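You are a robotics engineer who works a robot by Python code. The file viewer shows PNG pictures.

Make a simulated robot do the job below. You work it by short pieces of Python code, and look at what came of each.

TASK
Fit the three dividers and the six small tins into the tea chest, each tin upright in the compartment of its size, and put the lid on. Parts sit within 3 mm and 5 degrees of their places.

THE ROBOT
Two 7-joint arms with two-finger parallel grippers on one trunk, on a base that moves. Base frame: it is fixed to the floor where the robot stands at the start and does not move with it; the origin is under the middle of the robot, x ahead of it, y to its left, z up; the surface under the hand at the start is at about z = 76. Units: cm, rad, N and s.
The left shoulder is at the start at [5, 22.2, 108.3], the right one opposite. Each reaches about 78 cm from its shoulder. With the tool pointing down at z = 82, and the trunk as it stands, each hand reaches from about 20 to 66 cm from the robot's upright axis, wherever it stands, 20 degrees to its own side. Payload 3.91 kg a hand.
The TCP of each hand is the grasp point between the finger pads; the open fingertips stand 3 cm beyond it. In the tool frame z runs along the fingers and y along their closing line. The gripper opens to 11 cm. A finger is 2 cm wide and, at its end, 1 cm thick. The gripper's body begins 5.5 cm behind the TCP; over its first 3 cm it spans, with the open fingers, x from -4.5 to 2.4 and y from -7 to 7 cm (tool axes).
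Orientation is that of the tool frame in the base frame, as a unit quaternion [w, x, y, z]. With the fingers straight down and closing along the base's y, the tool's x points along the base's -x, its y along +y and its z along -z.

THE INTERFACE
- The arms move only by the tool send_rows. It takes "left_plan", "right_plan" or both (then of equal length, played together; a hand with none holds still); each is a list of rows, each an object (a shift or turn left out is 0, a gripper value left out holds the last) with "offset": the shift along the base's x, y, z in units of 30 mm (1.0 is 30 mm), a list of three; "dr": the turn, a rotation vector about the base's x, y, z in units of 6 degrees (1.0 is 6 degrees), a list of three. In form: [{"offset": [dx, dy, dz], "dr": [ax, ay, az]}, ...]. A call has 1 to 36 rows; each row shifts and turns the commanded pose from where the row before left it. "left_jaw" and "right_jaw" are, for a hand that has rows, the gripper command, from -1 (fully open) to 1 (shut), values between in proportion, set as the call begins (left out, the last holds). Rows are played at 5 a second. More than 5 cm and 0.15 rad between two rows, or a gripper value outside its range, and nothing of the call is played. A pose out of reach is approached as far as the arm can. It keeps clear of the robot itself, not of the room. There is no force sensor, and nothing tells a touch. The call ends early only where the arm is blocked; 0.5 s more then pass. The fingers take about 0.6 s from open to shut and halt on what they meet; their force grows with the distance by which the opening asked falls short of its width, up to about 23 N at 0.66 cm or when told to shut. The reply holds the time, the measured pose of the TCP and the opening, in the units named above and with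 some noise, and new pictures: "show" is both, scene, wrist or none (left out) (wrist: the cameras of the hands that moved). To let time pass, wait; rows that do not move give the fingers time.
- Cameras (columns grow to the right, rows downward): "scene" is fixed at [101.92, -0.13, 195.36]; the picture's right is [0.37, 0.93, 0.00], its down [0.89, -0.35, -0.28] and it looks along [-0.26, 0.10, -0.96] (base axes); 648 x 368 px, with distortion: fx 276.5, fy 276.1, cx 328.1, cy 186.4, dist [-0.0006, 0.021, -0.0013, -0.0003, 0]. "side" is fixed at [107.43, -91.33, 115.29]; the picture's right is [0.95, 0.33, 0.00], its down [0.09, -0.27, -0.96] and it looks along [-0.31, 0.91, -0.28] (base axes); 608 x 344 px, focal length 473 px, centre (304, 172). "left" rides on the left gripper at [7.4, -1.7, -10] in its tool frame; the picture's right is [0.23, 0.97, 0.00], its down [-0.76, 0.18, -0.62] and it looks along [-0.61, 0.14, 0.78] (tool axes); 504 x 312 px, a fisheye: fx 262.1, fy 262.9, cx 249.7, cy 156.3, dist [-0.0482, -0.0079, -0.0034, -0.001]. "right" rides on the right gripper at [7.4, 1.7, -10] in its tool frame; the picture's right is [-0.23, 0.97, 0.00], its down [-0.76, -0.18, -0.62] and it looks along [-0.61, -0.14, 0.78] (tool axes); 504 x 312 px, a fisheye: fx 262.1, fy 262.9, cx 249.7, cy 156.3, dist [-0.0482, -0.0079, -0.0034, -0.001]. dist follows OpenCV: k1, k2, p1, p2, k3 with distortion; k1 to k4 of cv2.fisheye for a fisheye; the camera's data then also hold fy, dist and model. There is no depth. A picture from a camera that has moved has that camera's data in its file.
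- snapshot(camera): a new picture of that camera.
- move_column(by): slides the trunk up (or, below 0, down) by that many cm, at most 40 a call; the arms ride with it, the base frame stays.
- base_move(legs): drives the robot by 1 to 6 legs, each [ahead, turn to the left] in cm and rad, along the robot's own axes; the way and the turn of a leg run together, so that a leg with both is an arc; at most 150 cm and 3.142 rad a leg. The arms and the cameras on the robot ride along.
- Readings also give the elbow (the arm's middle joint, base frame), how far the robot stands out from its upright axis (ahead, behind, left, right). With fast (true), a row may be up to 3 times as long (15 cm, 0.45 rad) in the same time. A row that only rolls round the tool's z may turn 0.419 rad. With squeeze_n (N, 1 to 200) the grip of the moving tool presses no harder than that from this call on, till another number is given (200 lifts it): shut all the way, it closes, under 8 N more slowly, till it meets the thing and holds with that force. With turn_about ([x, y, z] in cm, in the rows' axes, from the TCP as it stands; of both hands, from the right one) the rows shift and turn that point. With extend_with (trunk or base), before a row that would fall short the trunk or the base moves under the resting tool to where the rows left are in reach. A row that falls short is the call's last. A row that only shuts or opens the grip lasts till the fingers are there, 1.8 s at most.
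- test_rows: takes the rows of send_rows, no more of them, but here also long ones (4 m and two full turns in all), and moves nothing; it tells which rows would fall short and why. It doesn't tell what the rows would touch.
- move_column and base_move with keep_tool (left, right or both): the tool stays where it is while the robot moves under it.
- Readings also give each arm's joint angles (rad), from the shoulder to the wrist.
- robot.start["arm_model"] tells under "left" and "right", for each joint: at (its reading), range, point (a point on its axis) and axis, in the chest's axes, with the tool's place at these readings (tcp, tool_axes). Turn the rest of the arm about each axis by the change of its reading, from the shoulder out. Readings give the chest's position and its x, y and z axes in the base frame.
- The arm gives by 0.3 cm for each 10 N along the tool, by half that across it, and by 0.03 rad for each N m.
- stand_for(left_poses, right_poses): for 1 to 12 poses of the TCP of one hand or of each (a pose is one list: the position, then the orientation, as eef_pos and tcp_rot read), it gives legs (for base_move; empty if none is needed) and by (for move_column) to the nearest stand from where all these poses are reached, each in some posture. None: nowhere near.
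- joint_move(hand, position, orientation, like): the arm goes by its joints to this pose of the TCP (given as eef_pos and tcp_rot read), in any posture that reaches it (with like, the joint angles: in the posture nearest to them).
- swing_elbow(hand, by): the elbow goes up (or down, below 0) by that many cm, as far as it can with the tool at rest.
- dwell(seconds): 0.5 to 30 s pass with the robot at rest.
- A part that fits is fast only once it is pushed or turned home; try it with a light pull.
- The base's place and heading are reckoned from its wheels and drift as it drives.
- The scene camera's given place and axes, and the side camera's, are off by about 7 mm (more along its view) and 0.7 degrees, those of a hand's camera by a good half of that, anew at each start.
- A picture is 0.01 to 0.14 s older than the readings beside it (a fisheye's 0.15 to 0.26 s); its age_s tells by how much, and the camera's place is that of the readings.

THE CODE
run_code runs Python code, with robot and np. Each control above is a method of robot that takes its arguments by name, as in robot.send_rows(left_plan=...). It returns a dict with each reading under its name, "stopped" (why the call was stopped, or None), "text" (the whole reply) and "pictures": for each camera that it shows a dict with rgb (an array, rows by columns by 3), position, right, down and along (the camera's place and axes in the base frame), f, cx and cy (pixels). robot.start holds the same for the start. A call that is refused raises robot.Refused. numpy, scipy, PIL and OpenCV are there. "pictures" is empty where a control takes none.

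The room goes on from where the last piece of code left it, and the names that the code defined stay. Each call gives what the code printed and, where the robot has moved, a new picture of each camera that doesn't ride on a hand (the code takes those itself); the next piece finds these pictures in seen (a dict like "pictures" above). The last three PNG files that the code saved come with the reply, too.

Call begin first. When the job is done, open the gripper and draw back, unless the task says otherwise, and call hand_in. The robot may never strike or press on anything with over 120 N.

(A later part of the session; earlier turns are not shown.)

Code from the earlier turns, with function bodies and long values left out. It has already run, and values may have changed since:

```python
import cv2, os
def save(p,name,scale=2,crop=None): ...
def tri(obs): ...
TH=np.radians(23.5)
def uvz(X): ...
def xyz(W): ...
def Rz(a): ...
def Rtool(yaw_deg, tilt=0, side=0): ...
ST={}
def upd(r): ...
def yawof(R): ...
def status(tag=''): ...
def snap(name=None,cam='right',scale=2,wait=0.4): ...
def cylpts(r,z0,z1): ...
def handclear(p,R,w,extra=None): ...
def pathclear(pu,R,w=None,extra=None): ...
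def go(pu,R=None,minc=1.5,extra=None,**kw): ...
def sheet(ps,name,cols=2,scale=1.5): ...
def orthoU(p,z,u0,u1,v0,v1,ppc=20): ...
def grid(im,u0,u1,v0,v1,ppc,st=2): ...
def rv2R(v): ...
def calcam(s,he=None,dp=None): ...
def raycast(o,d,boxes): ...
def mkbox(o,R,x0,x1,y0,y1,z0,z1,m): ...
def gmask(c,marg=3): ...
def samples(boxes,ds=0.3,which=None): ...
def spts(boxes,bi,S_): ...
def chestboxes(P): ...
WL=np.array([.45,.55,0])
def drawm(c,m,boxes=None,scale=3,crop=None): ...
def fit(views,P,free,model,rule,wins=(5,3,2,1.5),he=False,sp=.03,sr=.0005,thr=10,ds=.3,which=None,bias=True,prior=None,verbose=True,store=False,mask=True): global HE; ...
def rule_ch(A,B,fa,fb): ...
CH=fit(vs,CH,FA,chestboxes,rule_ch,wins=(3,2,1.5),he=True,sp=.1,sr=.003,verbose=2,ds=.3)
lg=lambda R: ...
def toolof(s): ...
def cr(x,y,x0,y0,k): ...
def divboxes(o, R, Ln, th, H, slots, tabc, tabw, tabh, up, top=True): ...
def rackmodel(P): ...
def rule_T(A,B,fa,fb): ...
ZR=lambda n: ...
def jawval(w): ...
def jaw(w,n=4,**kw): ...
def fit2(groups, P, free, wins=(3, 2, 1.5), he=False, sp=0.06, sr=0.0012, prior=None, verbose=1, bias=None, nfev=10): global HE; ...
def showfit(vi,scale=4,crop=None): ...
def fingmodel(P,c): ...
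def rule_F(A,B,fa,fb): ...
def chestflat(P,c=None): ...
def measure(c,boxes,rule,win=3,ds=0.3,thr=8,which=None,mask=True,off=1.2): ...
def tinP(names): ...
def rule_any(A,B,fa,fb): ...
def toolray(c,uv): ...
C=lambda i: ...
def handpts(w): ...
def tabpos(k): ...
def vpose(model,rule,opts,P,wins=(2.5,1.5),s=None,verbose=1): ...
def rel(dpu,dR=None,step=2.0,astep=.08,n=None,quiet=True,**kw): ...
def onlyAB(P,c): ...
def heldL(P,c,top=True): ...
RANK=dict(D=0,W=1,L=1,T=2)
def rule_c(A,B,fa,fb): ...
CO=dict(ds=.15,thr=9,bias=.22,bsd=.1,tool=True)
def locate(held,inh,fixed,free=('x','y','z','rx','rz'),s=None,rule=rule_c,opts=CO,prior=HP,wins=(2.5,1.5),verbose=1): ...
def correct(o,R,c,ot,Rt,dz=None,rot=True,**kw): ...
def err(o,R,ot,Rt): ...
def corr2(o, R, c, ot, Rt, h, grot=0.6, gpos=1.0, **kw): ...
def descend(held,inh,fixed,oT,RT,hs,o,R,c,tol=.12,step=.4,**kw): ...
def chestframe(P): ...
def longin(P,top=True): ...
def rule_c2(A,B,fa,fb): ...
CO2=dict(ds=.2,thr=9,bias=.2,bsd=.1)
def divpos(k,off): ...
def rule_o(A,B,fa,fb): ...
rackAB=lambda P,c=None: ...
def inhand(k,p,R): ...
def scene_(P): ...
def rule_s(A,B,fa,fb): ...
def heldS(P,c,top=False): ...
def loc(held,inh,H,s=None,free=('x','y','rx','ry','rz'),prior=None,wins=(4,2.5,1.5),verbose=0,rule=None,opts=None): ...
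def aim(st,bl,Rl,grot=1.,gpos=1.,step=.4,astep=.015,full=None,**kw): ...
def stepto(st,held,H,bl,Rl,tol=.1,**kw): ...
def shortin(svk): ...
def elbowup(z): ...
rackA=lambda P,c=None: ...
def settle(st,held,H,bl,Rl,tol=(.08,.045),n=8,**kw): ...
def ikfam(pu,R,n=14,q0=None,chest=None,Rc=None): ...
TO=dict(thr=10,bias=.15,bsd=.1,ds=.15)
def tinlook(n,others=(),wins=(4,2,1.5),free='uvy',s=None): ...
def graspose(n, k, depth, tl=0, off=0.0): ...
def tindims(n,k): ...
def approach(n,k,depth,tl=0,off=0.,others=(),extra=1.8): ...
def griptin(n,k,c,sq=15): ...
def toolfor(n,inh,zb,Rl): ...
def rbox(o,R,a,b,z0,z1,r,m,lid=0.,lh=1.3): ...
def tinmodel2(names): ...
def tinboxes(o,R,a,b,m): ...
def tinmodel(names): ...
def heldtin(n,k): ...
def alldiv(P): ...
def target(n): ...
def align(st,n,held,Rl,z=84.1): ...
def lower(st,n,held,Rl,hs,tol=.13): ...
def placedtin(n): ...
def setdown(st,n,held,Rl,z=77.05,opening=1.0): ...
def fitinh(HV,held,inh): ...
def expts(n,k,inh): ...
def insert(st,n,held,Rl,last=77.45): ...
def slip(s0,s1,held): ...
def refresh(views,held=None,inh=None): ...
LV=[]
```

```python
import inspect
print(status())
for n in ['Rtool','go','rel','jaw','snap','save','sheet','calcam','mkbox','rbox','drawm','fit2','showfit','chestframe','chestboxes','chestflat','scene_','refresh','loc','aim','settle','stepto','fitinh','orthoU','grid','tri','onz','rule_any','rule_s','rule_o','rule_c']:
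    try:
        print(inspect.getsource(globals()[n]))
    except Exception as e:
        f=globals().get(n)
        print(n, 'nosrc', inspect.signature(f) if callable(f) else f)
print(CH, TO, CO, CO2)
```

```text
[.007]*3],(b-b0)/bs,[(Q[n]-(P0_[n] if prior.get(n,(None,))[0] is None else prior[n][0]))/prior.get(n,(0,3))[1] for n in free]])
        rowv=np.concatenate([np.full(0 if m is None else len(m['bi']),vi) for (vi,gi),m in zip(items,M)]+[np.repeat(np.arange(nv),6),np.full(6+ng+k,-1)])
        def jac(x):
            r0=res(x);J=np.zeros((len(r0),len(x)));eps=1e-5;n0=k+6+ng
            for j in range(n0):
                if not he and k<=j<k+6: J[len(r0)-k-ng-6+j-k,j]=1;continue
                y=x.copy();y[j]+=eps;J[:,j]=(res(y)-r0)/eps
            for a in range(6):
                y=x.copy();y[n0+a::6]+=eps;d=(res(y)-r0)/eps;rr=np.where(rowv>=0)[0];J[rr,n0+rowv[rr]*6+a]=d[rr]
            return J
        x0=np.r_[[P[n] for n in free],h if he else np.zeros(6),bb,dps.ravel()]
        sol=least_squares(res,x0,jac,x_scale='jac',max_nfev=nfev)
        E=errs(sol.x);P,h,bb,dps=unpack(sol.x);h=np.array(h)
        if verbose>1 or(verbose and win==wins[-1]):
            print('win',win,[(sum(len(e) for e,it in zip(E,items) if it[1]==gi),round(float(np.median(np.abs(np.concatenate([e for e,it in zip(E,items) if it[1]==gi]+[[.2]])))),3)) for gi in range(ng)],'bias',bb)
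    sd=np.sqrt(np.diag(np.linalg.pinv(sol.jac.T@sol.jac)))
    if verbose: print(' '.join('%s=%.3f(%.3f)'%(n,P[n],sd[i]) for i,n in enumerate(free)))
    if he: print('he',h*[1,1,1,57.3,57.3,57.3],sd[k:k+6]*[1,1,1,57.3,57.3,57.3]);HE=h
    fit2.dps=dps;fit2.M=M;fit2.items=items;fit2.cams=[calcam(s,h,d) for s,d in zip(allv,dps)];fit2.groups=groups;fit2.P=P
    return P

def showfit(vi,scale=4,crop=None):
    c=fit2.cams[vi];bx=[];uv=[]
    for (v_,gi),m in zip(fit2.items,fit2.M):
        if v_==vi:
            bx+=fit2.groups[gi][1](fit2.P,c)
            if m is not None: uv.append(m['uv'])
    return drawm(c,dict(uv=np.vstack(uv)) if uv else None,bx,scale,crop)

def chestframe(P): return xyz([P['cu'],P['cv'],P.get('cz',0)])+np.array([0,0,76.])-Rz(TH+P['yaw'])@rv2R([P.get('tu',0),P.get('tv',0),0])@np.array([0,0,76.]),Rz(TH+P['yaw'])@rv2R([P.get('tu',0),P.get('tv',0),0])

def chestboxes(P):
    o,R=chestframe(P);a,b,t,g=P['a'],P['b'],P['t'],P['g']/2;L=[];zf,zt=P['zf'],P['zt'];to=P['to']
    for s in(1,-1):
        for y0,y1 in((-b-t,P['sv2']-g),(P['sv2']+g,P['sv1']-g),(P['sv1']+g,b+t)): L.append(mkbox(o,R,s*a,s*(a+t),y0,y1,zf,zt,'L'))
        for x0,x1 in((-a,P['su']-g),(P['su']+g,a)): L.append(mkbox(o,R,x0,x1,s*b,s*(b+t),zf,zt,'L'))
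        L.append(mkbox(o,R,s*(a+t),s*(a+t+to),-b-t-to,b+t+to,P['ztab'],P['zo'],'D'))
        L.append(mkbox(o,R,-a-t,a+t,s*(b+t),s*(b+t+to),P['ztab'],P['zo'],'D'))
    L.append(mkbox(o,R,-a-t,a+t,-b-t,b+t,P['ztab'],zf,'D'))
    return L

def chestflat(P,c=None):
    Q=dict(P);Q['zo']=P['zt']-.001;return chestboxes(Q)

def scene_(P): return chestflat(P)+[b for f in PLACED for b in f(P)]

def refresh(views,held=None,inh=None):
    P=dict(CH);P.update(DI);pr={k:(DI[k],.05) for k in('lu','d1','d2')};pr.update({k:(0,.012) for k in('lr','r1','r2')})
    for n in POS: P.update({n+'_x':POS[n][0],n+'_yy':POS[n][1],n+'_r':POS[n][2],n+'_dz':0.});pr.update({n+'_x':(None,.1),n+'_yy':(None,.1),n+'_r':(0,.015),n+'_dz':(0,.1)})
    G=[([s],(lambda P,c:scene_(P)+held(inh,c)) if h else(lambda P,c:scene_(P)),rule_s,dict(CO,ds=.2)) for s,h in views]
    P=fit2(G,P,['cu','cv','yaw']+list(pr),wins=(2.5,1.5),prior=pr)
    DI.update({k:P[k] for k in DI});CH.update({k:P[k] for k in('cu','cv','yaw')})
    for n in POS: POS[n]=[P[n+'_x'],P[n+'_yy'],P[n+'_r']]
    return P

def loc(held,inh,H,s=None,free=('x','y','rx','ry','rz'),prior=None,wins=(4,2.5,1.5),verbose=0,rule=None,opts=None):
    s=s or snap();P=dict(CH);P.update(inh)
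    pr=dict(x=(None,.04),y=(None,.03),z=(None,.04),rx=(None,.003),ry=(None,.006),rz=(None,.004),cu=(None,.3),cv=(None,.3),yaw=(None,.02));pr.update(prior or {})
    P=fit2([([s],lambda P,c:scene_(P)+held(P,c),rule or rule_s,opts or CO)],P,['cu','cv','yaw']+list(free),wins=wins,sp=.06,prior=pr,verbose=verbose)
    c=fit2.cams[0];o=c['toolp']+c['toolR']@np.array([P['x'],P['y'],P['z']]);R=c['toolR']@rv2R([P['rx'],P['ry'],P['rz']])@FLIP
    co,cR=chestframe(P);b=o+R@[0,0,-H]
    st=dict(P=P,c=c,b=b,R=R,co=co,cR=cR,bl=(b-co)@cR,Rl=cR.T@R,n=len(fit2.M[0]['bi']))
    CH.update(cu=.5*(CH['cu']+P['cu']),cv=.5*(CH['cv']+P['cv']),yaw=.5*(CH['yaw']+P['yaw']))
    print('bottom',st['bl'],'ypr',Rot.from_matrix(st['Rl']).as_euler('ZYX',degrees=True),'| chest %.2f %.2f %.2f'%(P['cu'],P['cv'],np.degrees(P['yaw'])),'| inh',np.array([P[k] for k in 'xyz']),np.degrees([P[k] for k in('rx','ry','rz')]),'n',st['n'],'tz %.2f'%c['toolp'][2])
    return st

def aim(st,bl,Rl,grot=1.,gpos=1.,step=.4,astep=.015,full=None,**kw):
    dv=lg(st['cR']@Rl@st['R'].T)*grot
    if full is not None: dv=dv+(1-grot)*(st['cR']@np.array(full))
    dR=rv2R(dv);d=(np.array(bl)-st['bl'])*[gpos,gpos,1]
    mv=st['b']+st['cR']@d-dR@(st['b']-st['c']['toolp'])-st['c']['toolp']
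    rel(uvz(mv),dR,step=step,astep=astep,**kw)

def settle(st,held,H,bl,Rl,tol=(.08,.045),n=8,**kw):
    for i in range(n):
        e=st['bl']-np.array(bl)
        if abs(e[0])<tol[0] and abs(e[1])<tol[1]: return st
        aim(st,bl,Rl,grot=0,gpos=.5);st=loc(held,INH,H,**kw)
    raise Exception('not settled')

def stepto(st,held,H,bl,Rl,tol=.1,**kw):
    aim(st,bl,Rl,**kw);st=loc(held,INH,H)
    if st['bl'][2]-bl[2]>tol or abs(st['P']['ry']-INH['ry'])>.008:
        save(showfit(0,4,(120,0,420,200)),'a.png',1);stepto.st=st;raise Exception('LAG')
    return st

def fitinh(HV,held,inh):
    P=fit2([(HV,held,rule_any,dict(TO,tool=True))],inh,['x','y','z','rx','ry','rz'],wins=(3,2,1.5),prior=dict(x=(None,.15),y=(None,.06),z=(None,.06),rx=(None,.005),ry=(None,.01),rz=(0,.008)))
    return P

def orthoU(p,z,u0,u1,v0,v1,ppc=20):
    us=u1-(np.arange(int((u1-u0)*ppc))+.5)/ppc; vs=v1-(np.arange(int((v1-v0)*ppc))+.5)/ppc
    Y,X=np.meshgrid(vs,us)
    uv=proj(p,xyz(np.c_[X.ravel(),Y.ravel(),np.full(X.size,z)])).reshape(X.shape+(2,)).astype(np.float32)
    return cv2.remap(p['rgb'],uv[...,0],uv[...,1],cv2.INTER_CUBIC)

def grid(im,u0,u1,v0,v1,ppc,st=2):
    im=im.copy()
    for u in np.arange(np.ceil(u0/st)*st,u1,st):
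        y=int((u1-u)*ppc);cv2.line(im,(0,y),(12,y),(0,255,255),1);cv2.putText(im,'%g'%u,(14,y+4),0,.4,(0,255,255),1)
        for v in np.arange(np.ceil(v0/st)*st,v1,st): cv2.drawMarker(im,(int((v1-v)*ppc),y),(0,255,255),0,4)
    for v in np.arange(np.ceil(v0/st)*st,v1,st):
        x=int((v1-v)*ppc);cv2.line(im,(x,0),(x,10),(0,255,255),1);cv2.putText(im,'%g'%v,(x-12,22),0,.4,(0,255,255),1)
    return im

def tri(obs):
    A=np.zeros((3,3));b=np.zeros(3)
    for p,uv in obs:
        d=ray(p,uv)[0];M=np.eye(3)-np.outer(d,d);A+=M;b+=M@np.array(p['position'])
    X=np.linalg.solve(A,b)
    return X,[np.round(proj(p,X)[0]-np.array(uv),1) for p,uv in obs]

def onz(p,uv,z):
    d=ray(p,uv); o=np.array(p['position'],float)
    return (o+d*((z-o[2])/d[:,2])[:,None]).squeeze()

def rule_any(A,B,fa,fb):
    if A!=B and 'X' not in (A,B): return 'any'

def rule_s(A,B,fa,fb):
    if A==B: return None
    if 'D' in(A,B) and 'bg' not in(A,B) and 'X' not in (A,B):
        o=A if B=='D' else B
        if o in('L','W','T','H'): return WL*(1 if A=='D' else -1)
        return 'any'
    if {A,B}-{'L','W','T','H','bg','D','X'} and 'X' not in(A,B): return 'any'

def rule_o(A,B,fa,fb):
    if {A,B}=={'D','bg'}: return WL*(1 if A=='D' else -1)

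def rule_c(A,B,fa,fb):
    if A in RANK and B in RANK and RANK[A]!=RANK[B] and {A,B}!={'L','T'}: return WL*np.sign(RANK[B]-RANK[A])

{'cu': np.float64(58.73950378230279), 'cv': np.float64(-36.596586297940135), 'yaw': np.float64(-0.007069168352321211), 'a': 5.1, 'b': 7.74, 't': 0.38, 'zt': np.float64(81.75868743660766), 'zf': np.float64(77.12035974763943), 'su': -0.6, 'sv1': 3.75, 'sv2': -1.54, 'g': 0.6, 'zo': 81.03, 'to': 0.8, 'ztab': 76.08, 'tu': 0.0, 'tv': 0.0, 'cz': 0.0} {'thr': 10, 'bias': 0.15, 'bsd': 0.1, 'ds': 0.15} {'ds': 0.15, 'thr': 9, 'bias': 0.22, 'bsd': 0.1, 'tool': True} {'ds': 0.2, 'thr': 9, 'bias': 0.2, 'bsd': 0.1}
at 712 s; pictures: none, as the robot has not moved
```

```python
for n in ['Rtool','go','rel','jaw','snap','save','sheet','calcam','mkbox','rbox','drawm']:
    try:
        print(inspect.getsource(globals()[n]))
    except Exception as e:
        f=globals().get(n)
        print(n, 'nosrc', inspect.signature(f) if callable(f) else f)
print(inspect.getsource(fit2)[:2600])
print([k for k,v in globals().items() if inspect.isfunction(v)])
save(LV[0],'a.png',2);save(LV[2],'b.png',2);save(LV[5],'c.png',2)
```

```text
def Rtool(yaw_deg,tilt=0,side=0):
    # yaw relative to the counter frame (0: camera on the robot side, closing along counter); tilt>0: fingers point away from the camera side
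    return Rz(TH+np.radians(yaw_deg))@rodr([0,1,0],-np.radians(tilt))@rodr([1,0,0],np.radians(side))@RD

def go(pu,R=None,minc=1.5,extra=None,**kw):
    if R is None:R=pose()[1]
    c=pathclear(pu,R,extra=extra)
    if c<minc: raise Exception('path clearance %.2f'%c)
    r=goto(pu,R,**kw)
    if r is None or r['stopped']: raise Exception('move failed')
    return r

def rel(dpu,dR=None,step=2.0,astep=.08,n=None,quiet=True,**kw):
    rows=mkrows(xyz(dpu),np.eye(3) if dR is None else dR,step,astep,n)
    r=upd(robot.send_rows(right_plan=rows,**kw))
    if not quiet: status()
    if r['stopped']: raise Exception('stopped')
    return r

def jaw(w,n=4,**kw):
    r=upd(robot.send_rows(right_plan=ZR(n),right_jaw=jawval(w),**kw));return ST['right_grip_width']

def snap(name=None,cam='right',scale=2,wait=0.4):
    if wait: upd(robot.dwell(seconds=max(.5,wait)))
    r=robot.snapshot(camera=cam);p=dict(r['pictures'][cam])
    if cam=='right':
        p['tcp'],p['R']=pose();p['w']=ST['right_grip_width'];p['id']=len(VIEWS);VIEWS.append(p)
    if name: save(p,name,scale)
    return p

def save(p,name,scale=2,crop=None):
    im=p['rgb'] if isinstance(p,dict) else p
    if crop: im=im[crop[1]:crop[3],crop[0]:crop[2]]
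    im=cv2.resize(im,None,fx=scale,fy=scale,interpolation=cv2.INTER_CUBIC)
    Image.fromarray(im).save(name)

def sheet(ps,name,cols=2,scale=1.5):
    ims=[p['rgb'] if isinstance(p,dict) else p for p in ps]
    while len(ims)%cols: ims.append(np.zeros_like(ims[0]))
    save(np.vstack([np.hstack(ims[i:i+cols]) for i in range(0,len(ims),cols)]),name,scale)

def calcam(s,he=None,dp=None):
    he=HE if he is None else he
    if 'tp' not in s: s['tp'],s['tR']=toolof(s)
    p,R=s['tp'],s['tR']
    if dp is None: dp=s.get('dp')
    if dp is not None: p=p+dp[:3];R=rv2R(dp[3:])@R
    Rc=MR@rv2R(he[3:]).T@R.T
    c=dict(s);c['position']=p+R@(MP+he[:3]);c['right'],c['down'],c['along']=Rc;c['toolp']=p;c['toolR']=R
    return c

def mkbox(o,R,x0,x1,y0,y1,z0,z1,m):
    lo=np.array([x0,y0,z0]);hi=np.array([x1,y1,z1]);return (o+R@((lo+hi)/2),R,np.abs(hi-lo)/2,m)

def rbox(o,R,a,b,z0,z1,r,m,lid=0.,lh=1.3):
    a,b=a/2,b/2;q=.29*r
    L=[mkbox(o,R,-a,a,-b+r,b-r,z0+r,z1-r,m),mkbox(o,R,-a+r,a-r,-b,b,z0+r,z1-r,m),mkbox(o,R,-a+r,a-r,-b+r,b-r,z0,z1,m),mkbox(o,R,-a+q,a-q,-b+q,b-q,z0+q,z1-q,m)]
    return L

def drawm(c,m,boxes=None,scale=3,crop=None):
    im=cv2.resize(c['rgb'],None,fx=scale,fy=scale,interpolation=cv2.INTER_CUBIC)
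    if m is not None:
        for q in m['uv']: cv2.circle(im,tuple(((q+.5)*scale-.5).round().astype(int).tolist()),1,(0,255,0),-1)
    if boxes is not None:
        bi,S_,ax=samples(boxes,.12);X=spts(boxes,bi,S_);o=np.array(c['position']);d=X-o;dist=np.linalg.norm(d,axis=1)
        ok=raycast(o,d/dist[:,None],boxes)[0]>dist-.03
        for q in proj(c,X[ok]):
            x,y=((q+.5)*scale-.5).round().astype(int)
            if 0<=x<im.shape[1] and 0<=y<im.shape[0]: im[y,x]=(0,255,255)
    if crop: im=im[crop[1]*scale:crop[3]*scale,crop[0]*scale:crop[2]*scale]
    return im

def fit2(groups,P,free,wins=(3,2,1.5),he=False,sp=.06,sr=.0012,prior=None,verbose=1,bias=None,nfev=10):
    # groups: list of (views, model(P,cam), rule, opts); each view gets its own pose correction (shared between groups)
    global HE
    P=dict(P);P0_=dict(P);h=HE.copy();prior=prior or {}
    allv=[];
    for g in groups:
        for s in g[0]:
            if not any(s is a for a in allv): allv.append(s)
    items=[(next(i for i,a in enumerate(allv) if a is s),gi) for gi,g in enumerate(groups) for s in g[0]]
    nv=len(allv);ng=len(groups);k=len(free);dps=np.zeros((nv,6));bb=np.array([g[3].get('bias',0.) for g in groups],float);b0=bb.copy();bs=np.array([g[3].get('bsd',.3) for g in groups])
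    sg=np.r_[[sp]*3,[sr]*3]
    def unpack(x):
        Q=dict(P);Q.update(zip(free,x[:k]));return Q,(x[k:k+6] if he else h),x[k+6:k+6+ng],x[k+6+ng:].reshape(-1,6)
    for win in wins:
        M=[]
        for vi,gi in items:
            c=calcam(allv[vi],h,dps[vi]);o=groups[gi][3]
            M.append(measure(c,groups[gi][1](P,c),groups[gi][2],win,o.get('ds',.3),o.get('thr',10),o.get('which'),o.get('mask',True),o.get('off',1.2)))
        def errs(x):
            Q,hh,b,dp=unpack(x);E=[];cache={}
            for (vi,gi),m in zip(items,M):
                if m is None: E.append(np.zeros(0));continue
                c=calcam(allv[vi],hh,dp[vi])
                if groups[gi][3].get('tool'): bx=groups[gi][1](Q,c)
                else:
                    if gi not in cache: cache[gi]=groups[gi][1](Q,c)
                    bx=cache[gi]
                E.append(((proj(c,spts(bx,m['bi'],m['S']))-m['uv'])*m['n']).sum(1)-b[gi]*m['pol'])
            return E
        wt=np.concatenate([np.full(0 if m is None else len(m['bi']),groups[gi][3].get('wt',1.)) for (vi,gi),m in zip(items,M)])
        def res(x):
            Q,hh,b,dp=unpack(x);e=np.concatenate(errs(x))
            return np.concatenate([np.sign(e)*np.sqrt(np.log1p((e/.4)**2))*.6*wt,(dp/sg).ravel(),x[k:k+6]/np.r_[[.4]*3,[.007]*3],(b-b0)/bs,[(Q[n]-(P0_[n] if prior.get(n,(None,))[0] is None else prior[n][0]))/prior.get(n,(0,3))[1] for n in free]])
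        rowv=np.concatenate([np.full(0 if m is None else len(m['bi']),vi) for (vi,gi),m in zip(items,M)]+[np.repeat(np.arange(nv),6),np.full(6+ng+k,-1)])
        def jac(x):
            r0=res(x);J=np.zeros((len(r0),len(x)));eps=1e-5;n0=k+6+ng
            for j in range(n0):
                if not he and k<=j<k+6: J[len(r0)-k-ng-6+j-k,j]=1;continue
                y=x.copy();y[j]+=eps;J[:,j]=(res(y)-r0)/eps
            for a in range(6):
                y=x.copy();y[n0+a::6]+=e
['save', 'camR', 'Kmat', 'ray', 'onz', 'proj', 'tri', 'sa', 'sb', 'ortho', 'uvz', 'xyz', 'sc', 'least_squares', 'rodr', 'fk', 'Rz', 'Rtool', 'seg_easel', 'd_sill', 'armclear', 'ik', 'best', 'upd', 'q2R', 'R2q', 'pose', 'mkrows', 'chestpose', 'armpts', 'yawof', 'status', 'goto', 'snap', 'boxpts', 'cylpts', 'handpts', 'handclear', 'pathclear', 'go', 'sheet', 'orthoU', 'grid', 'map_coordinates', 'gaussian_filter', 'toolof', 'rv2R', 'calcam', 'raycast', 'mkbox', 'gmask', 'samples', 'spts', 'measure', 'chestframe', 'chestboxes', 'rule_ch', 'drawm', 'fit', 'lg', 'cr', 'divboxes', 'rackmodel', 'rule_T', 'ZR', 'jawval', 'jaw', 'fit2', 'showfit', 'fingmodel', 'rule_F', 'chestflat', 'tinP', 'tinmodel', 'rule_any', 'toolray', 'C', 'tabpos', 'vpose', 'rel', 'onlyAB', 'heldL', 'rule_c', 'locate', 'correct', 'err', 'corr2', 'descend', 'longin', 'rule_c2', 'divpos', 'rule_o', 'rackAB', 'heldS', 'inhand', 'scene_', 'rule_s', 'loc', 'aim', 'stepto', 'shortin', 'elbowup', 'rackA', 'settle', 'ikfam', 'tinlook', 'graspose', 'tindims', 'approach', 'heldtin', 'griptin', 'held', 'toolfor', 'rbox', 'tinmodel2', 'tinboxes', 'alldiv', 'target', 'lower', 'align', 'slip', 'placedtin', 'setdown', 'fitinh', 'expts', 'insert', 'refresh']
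at 712 s; pictures: a.png, b.png, c.png
```

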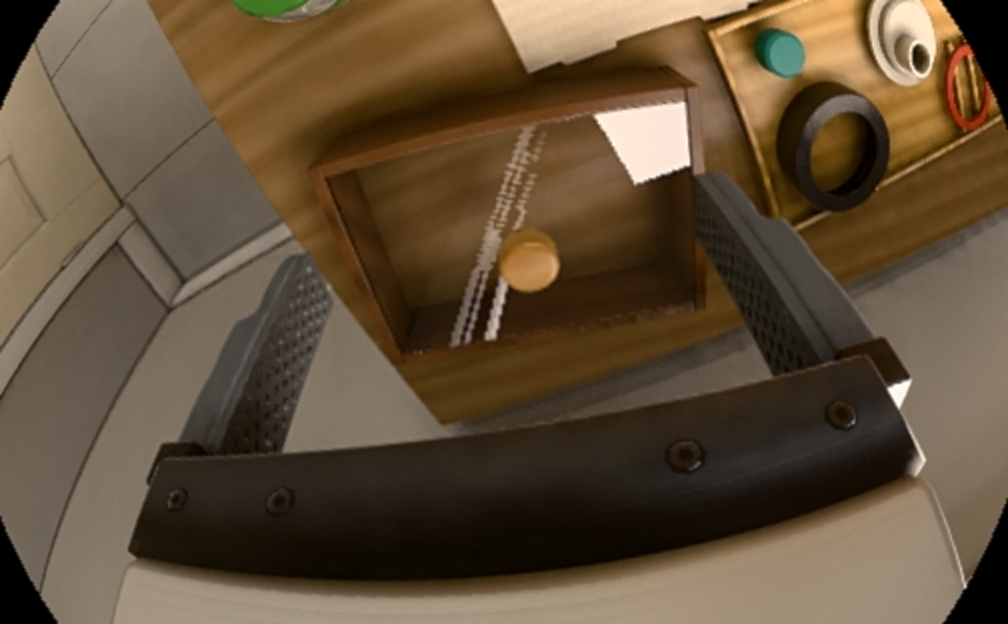

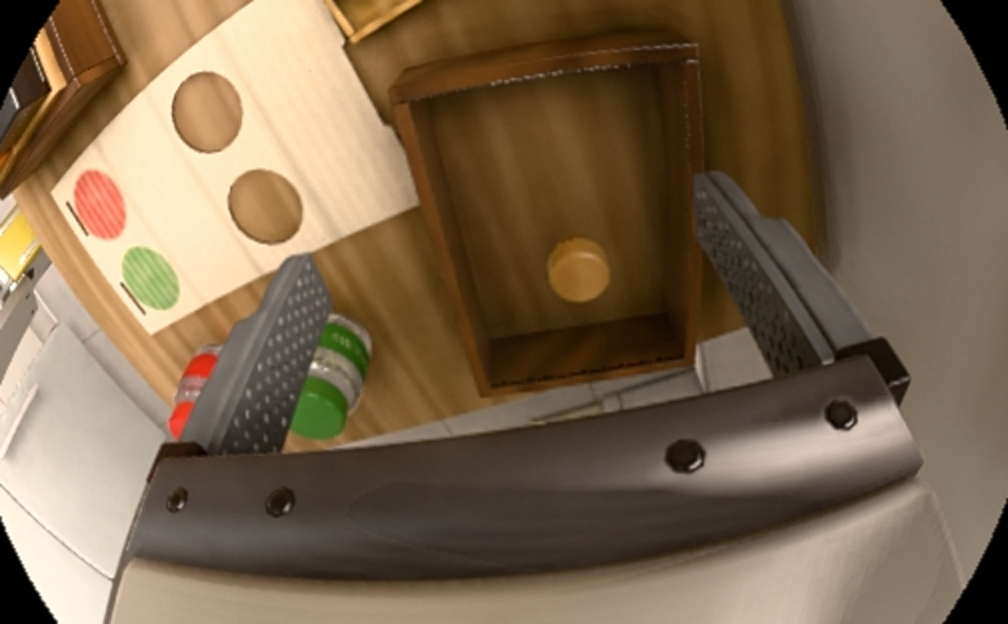

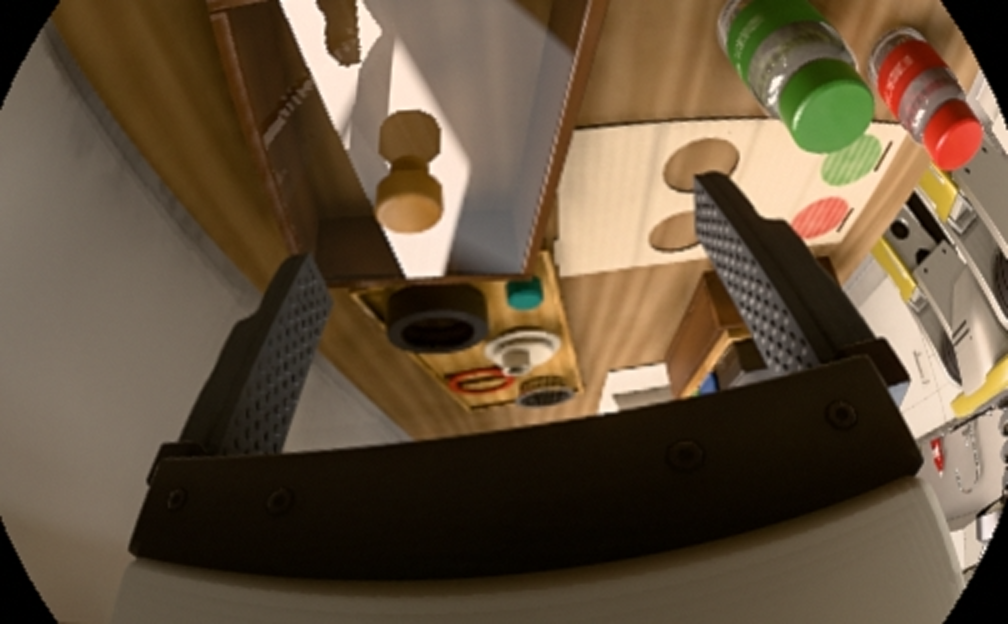

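```python
save(LV[1],'a.png',2);save(LV[3],'b.png',2);save(LV[4],'c.png',2)
print(WL,RANK)
```

```text
[0.45 0.55 0.  ] {'D': 0, 'W': 1, 'L': 1, 'T': 2}
at 712 s; pictures: a.png, b.png, c.png
```

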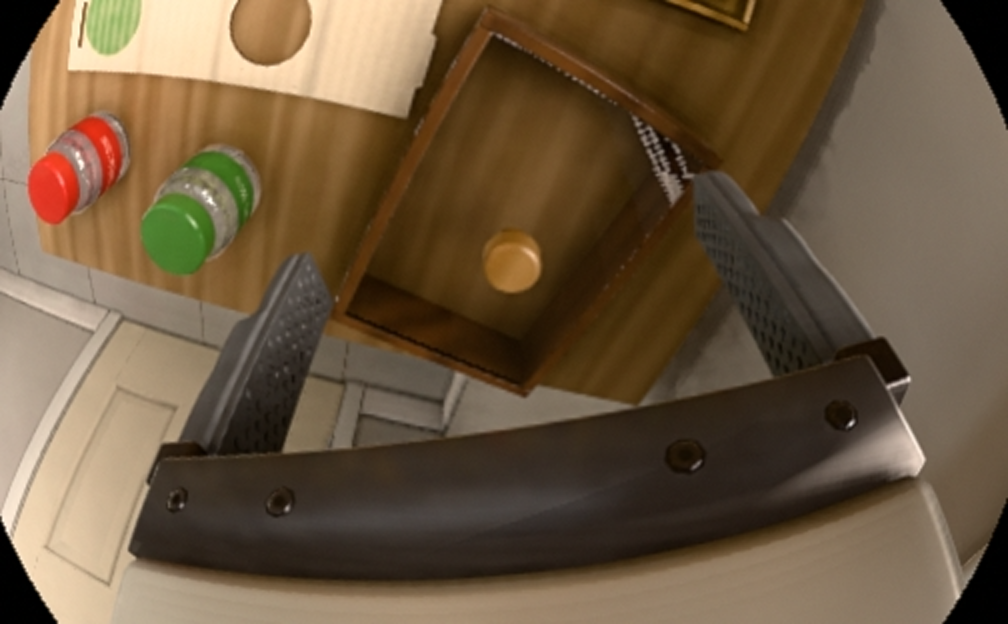

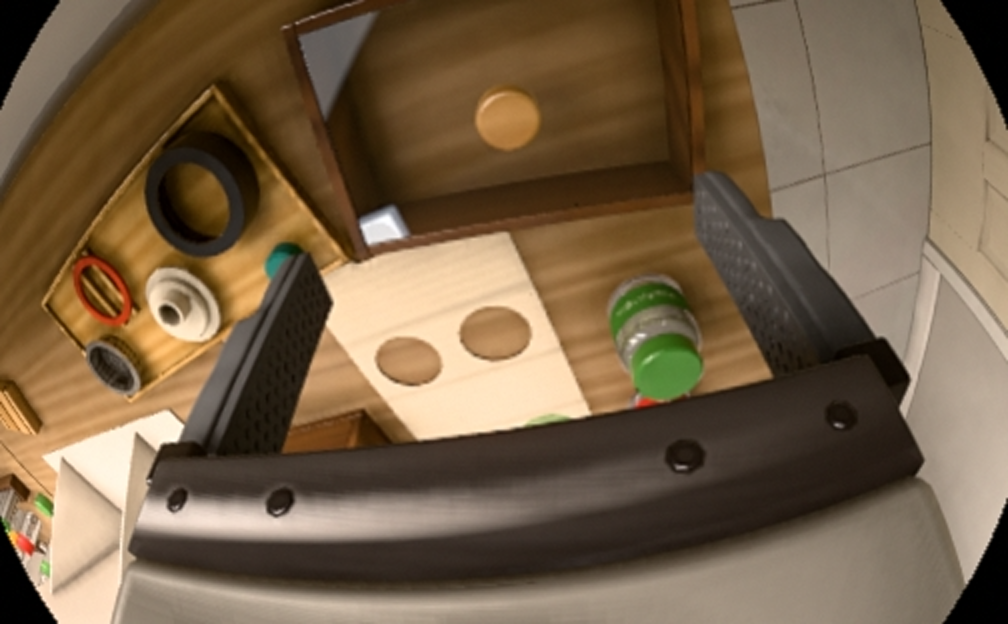

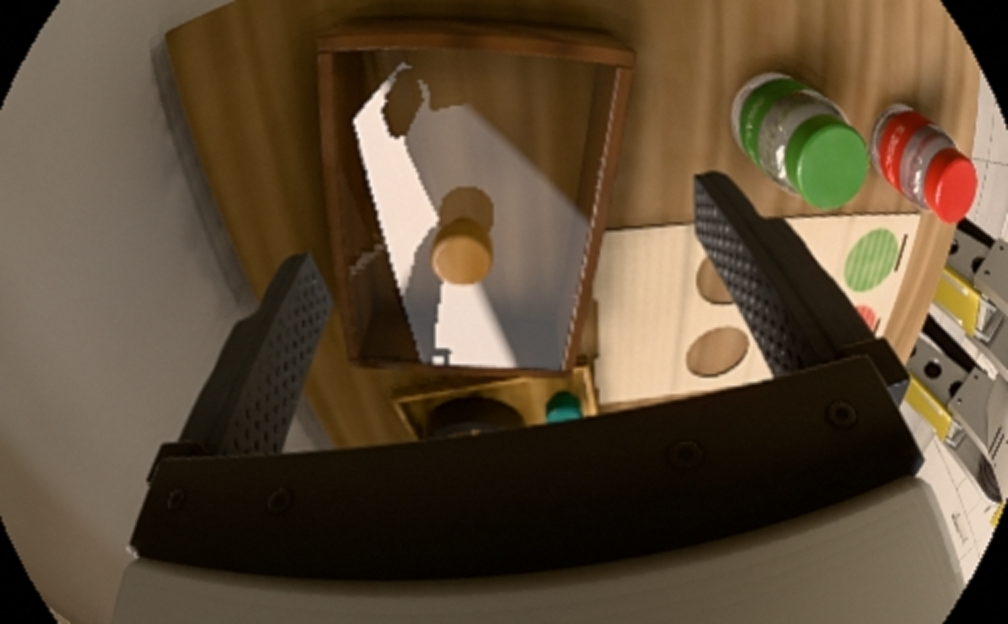

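```python
cs=[calcam(s) for s in LV]
def T2(obs):
    X,e=tri([(cs[i],(np.array(q)+.5)/2-.5) for i,q in obs]);print(uvz(X),e);return uvz(X)
A_=T2([(0,(313,168)),(1,(330,315)),(2,(480,397)),(4,(636,52))])
B_=T2([(0,(698,85)),(1,(487,8)),(2,(390,90)),(4,(575,373))])
C_=T2([(0,(706,308)),(1,(724,162)),(2,(700,45)),(4,(350,362)),(3,(281,28))])
D_=T2([(0,(402,357)),(1,(526,396)),(2,(695,365)),(4,(318,38))])
K_=T2([(0,(530,266)),(1,(511,266)),(2,(578,276)),(3,(507,120)),(4,(462,259)),(5,(409,211))])
print(np.linalg.norm(A_-B_),np.linalg.norm(C_-D_),np.linalg.norm(A_-D_),np.linalg.norm(C_-B_),(A_+B_+C_+D_)/4,np.degrees(np.arctan2(*(D_-A_+C_-B_)[[1,0]])))
ims=[cv2.resize(s['rgb'][y-30:y+30,x-30:x+30],None,fx=6,fy=6,interpolation=cv2.INTER_CUBIC) for s,(x,y) in zip(LV,[(265,130),(255,130),(289,135),(253,60),(231,120),(204,90)])]
sheet(ims,'a.png',3,1)
```

```text
[ 75.181 -72.157  80.245] [array([-1.5, -0.6]), array([0.8, 0.4]), array([ 0.4, -0.6]), array([0.6, 1.1])]
[ 78.878 -54.88   80.   ] [array([-1.2, -1.5]), array([-0.1,  1.3]), array([-0.7, -0.9]), array([-1.1,  1. ])]
[ 91.173 -57.572  80.201] [array([-0.8, -0.3]), array([-0.5, -0.2]), array([-1. , -0.3]), array([-0.2,  1.4]), array([ 0.1, -1.4])]
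[ 87.345 -74.738  80.238] [array([-2. ,  2.8]), array([ 0.4, -0.8]), array([-0.6, -1.6]), array([1.5, 0.6])]
[ 83.12  -64.872  82.497] [array([ 0.1, -0.7]), array([0.7, 0.3]), array([1.1, 0.1]), array([ 0.4, -0.6]), array([1. , 0.3]), array([0.8, 0.1])]
17.66962923401871 17.587624071318352 12.434495411794261 12.588043662195844 [ 83.144 -64.837  80.171] -12.167890410119712
at 712 s; pictures: a.png
```

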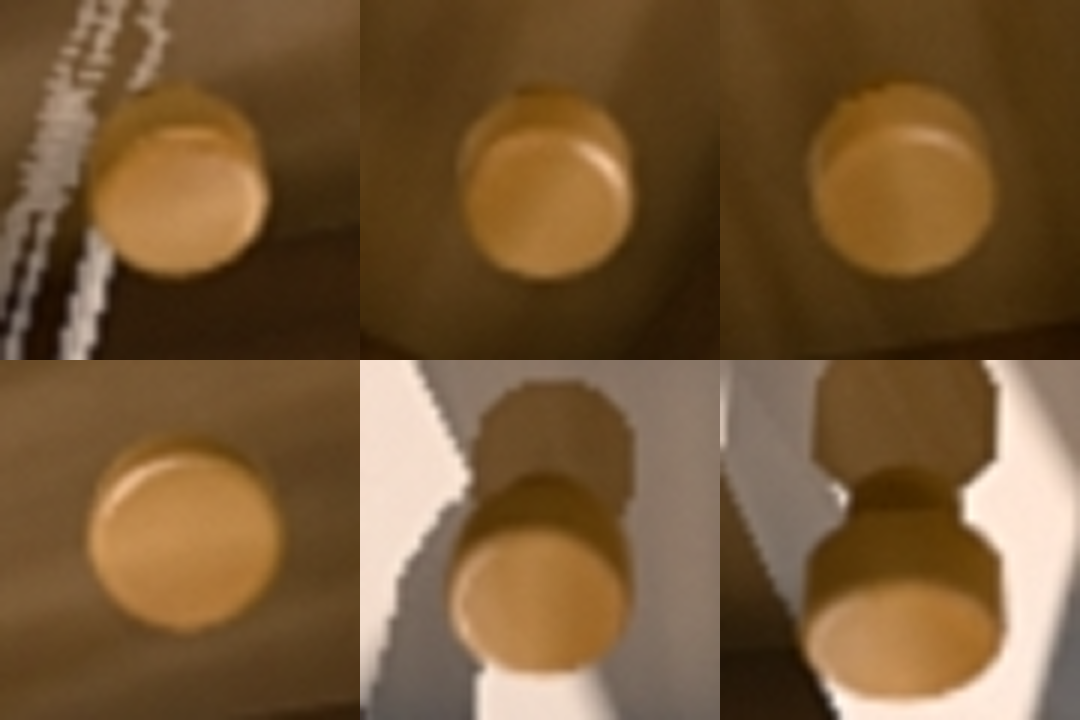

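```python
def lidb(o,R,P,m='K'):
    # o: centre of the top face; z up
    a,b,t,H=P['la'],P['lb'],P['lt'],P['lH'];L=[]
    for s in(1,-1):
        L.append(mkbox(o,R,s*(a-t),s*a,-b,b,-H,0,m));L.append(mkbox(o,R,-a+t,a-t,s*(b-t),s*b,-H,0,m))
    return L
def lidtab(P,c=None): return lidb(xyz([P['lcu'],P['lcv'],P['lz']]),Rz(TH+P['lyaw']),P)
def rule_k(A,B,fa,fb):
    if A!=B: return 'any'
LP=dict(lcu=83.14,lcv=-64.84,lz=80.17,lyaw=np.radians(-12.17),la=6.27,lb=8.87,lt=.7,lH=4.1)
LP=fit2([(LV,lidtab,rule_k,dict(thr=5,bias=.1,bsd=.15,ds=.2))],LP,list(LP),wins=(3,2,1.5),verbose=2)
print(np.degrees(LP['lyaw']),LP['lz']-LP['lH'],fit2.dps*[1,1,1,57.3,57.3,57.3])
save(showfit(0,4,(130,10,380,200)),'a.png',1);save(showfit(2,4,(170,0,380,210)),'b.png',1);save(showfit(4,4,(130,0,350,210)),'c.png',1)
```

```text
win 3 [(1917, 0.259)] bias [0.122]
win 2 [(1785, 0.205)] bias [0.139]
win 1.5 [(1747, 0.199)] bias [0.139]
lcu=83.129(0.026) lcv=-64.902(0.027) lz=80.363(0.051) lyaw=-0.215(0.001) la=6.258(0.014) lb=8.885(0.020) lt=0.703(0.008) lH=4.233(0.024)
-12.318806308316505 76.12989497952827 [[-0.009  0.051 -0.032  0.045 -0.017 -0.03 ]
 [ 0.047  0.047 -0.013 -0.011 -0.037 -0.027]
 [ 0.037 -0.042 -0.024 -0.029 -0.026  0.006]
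 [ 0.037 -0.004  0.026  0.012 -0.039  0.005]
 [-0.084 -0.013  0.016 -0.021  0.02   0.01 ]
 [-0.026 -0.037  0.027  0.007 -0.016  0.063]]
at 712 s; pictures: a.png, b.png, c.png
```

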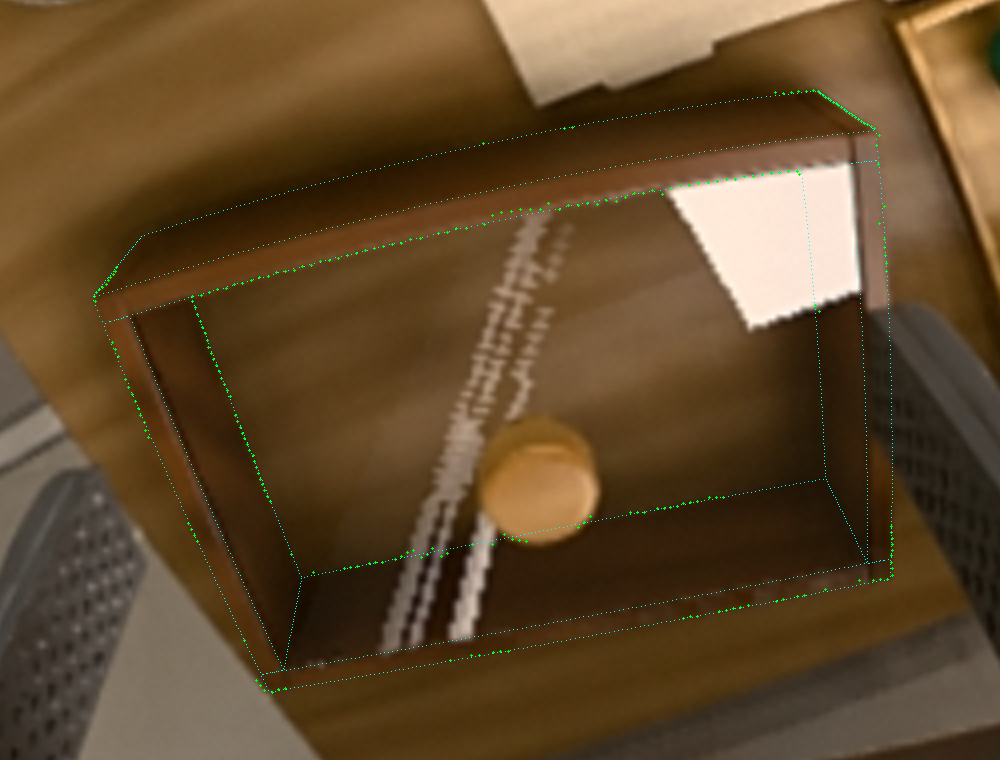

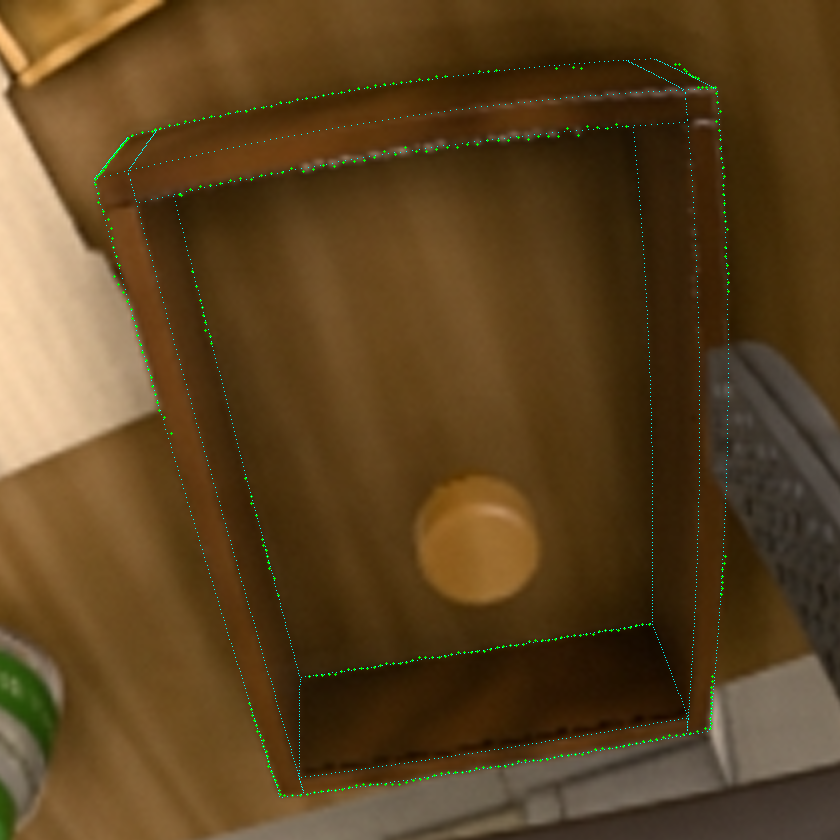

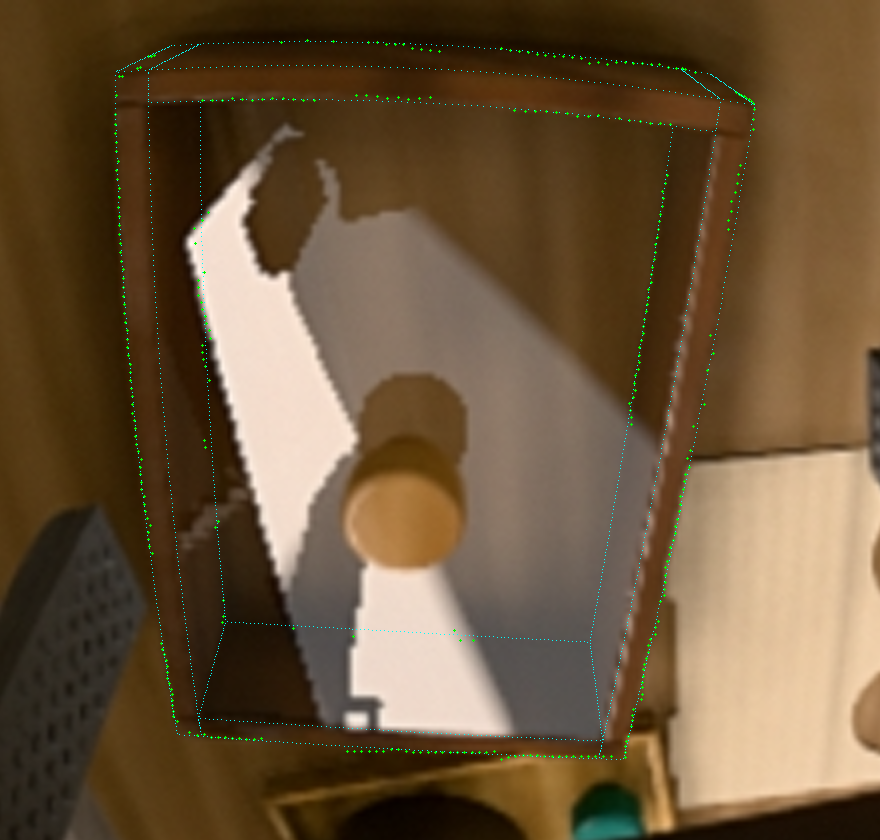

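```python
go([76,-64,96],Rtool(-265))
go([74,-60,96],Rtool(-135))
go([70,-55,96],Rtool(-5))
go([58.7,-38,95],Rtool(0))
CV=[snap('a.png')]
```

```text
tcp [ 75.947 -63.904  96.06 ] ypr [95.418 -0.076 -0.354] w 10.98 elbow [ 52.619 -80.564 117.61 ] clr 35.8 q [ 0.915  1.382 -1.03   1.712 -1.702  1.477  2.162] cz 121.53
 tcp [ 73.857 -60.084  95.94 ] ypr [-135.103   -0.004    0.413] w 10.98 elbow [ 53.249 -79.867 117.76 ] clr 31.7 q [ 0.99   1.356 -1.115  1.838 -1.723  1.491  0.058] cz 121.29
 tcp [ 69.986 -54.944  95.92 ] ypr [-4.971 -0.208 -0.15 ] w 10.98 elbow [ 54.017 -79.154 116.94 ] clr 26.3 q [ 0.984  1.293 -1.138  2.002 -1.77   1.515 -1.995] cz 121.86
 tcp [ 58.865 -37.863  95.22 ] ypr [-0.183  0.023 -0.112] w 10.98 elbow [ 61.52  -66.464 110.51 ] clr 13.4 q [ 1.052  0.761 -1.281  2.192 -1.918  1.716 -1.407] cz 121.43
at 726 s; pictures: scene, side, a.png
```

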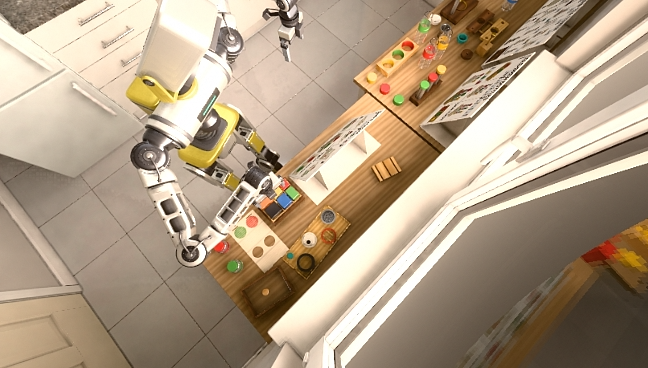

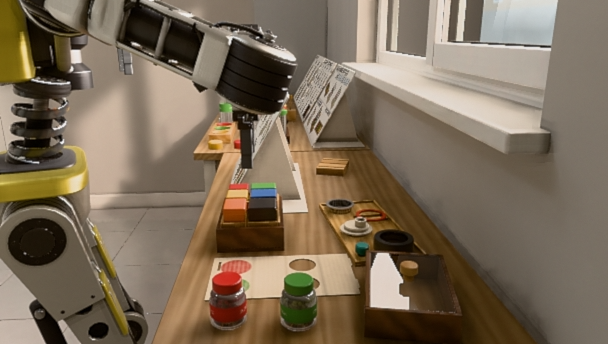

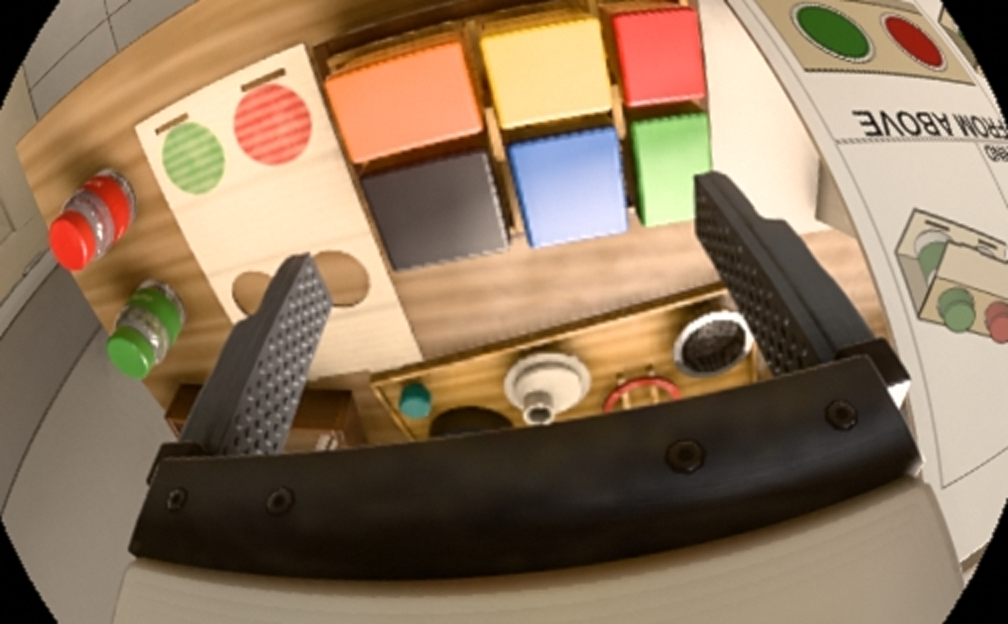

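```python
go([56.5,-37.5,91],Rtool(0),quiet=True);CV.append(snap())
go([57,-39.5,91.5],Rtool(65),quiet=True);CV.append(snap())
go([57,-40,93],Rtool(-50),quiet=True);CV.append(snap())
go([60.5,-40,93],Rtool(-170));CV.append(snap())
sheet(CV[1:],'a.png',2,1.5)
```

```text
tcp [ 60.606 -39.852  93.26 ] ypr [-169.783   -0.066    0.219] w 10.98 elbow [ 59.062 -68.154 106.55 ] clr 13.0 q [ 0.824  0.784 -1.066  2.161 -2.033  1.791  1.395] cz 121.43
at 741 s; pictures: scene, side, a.png
```

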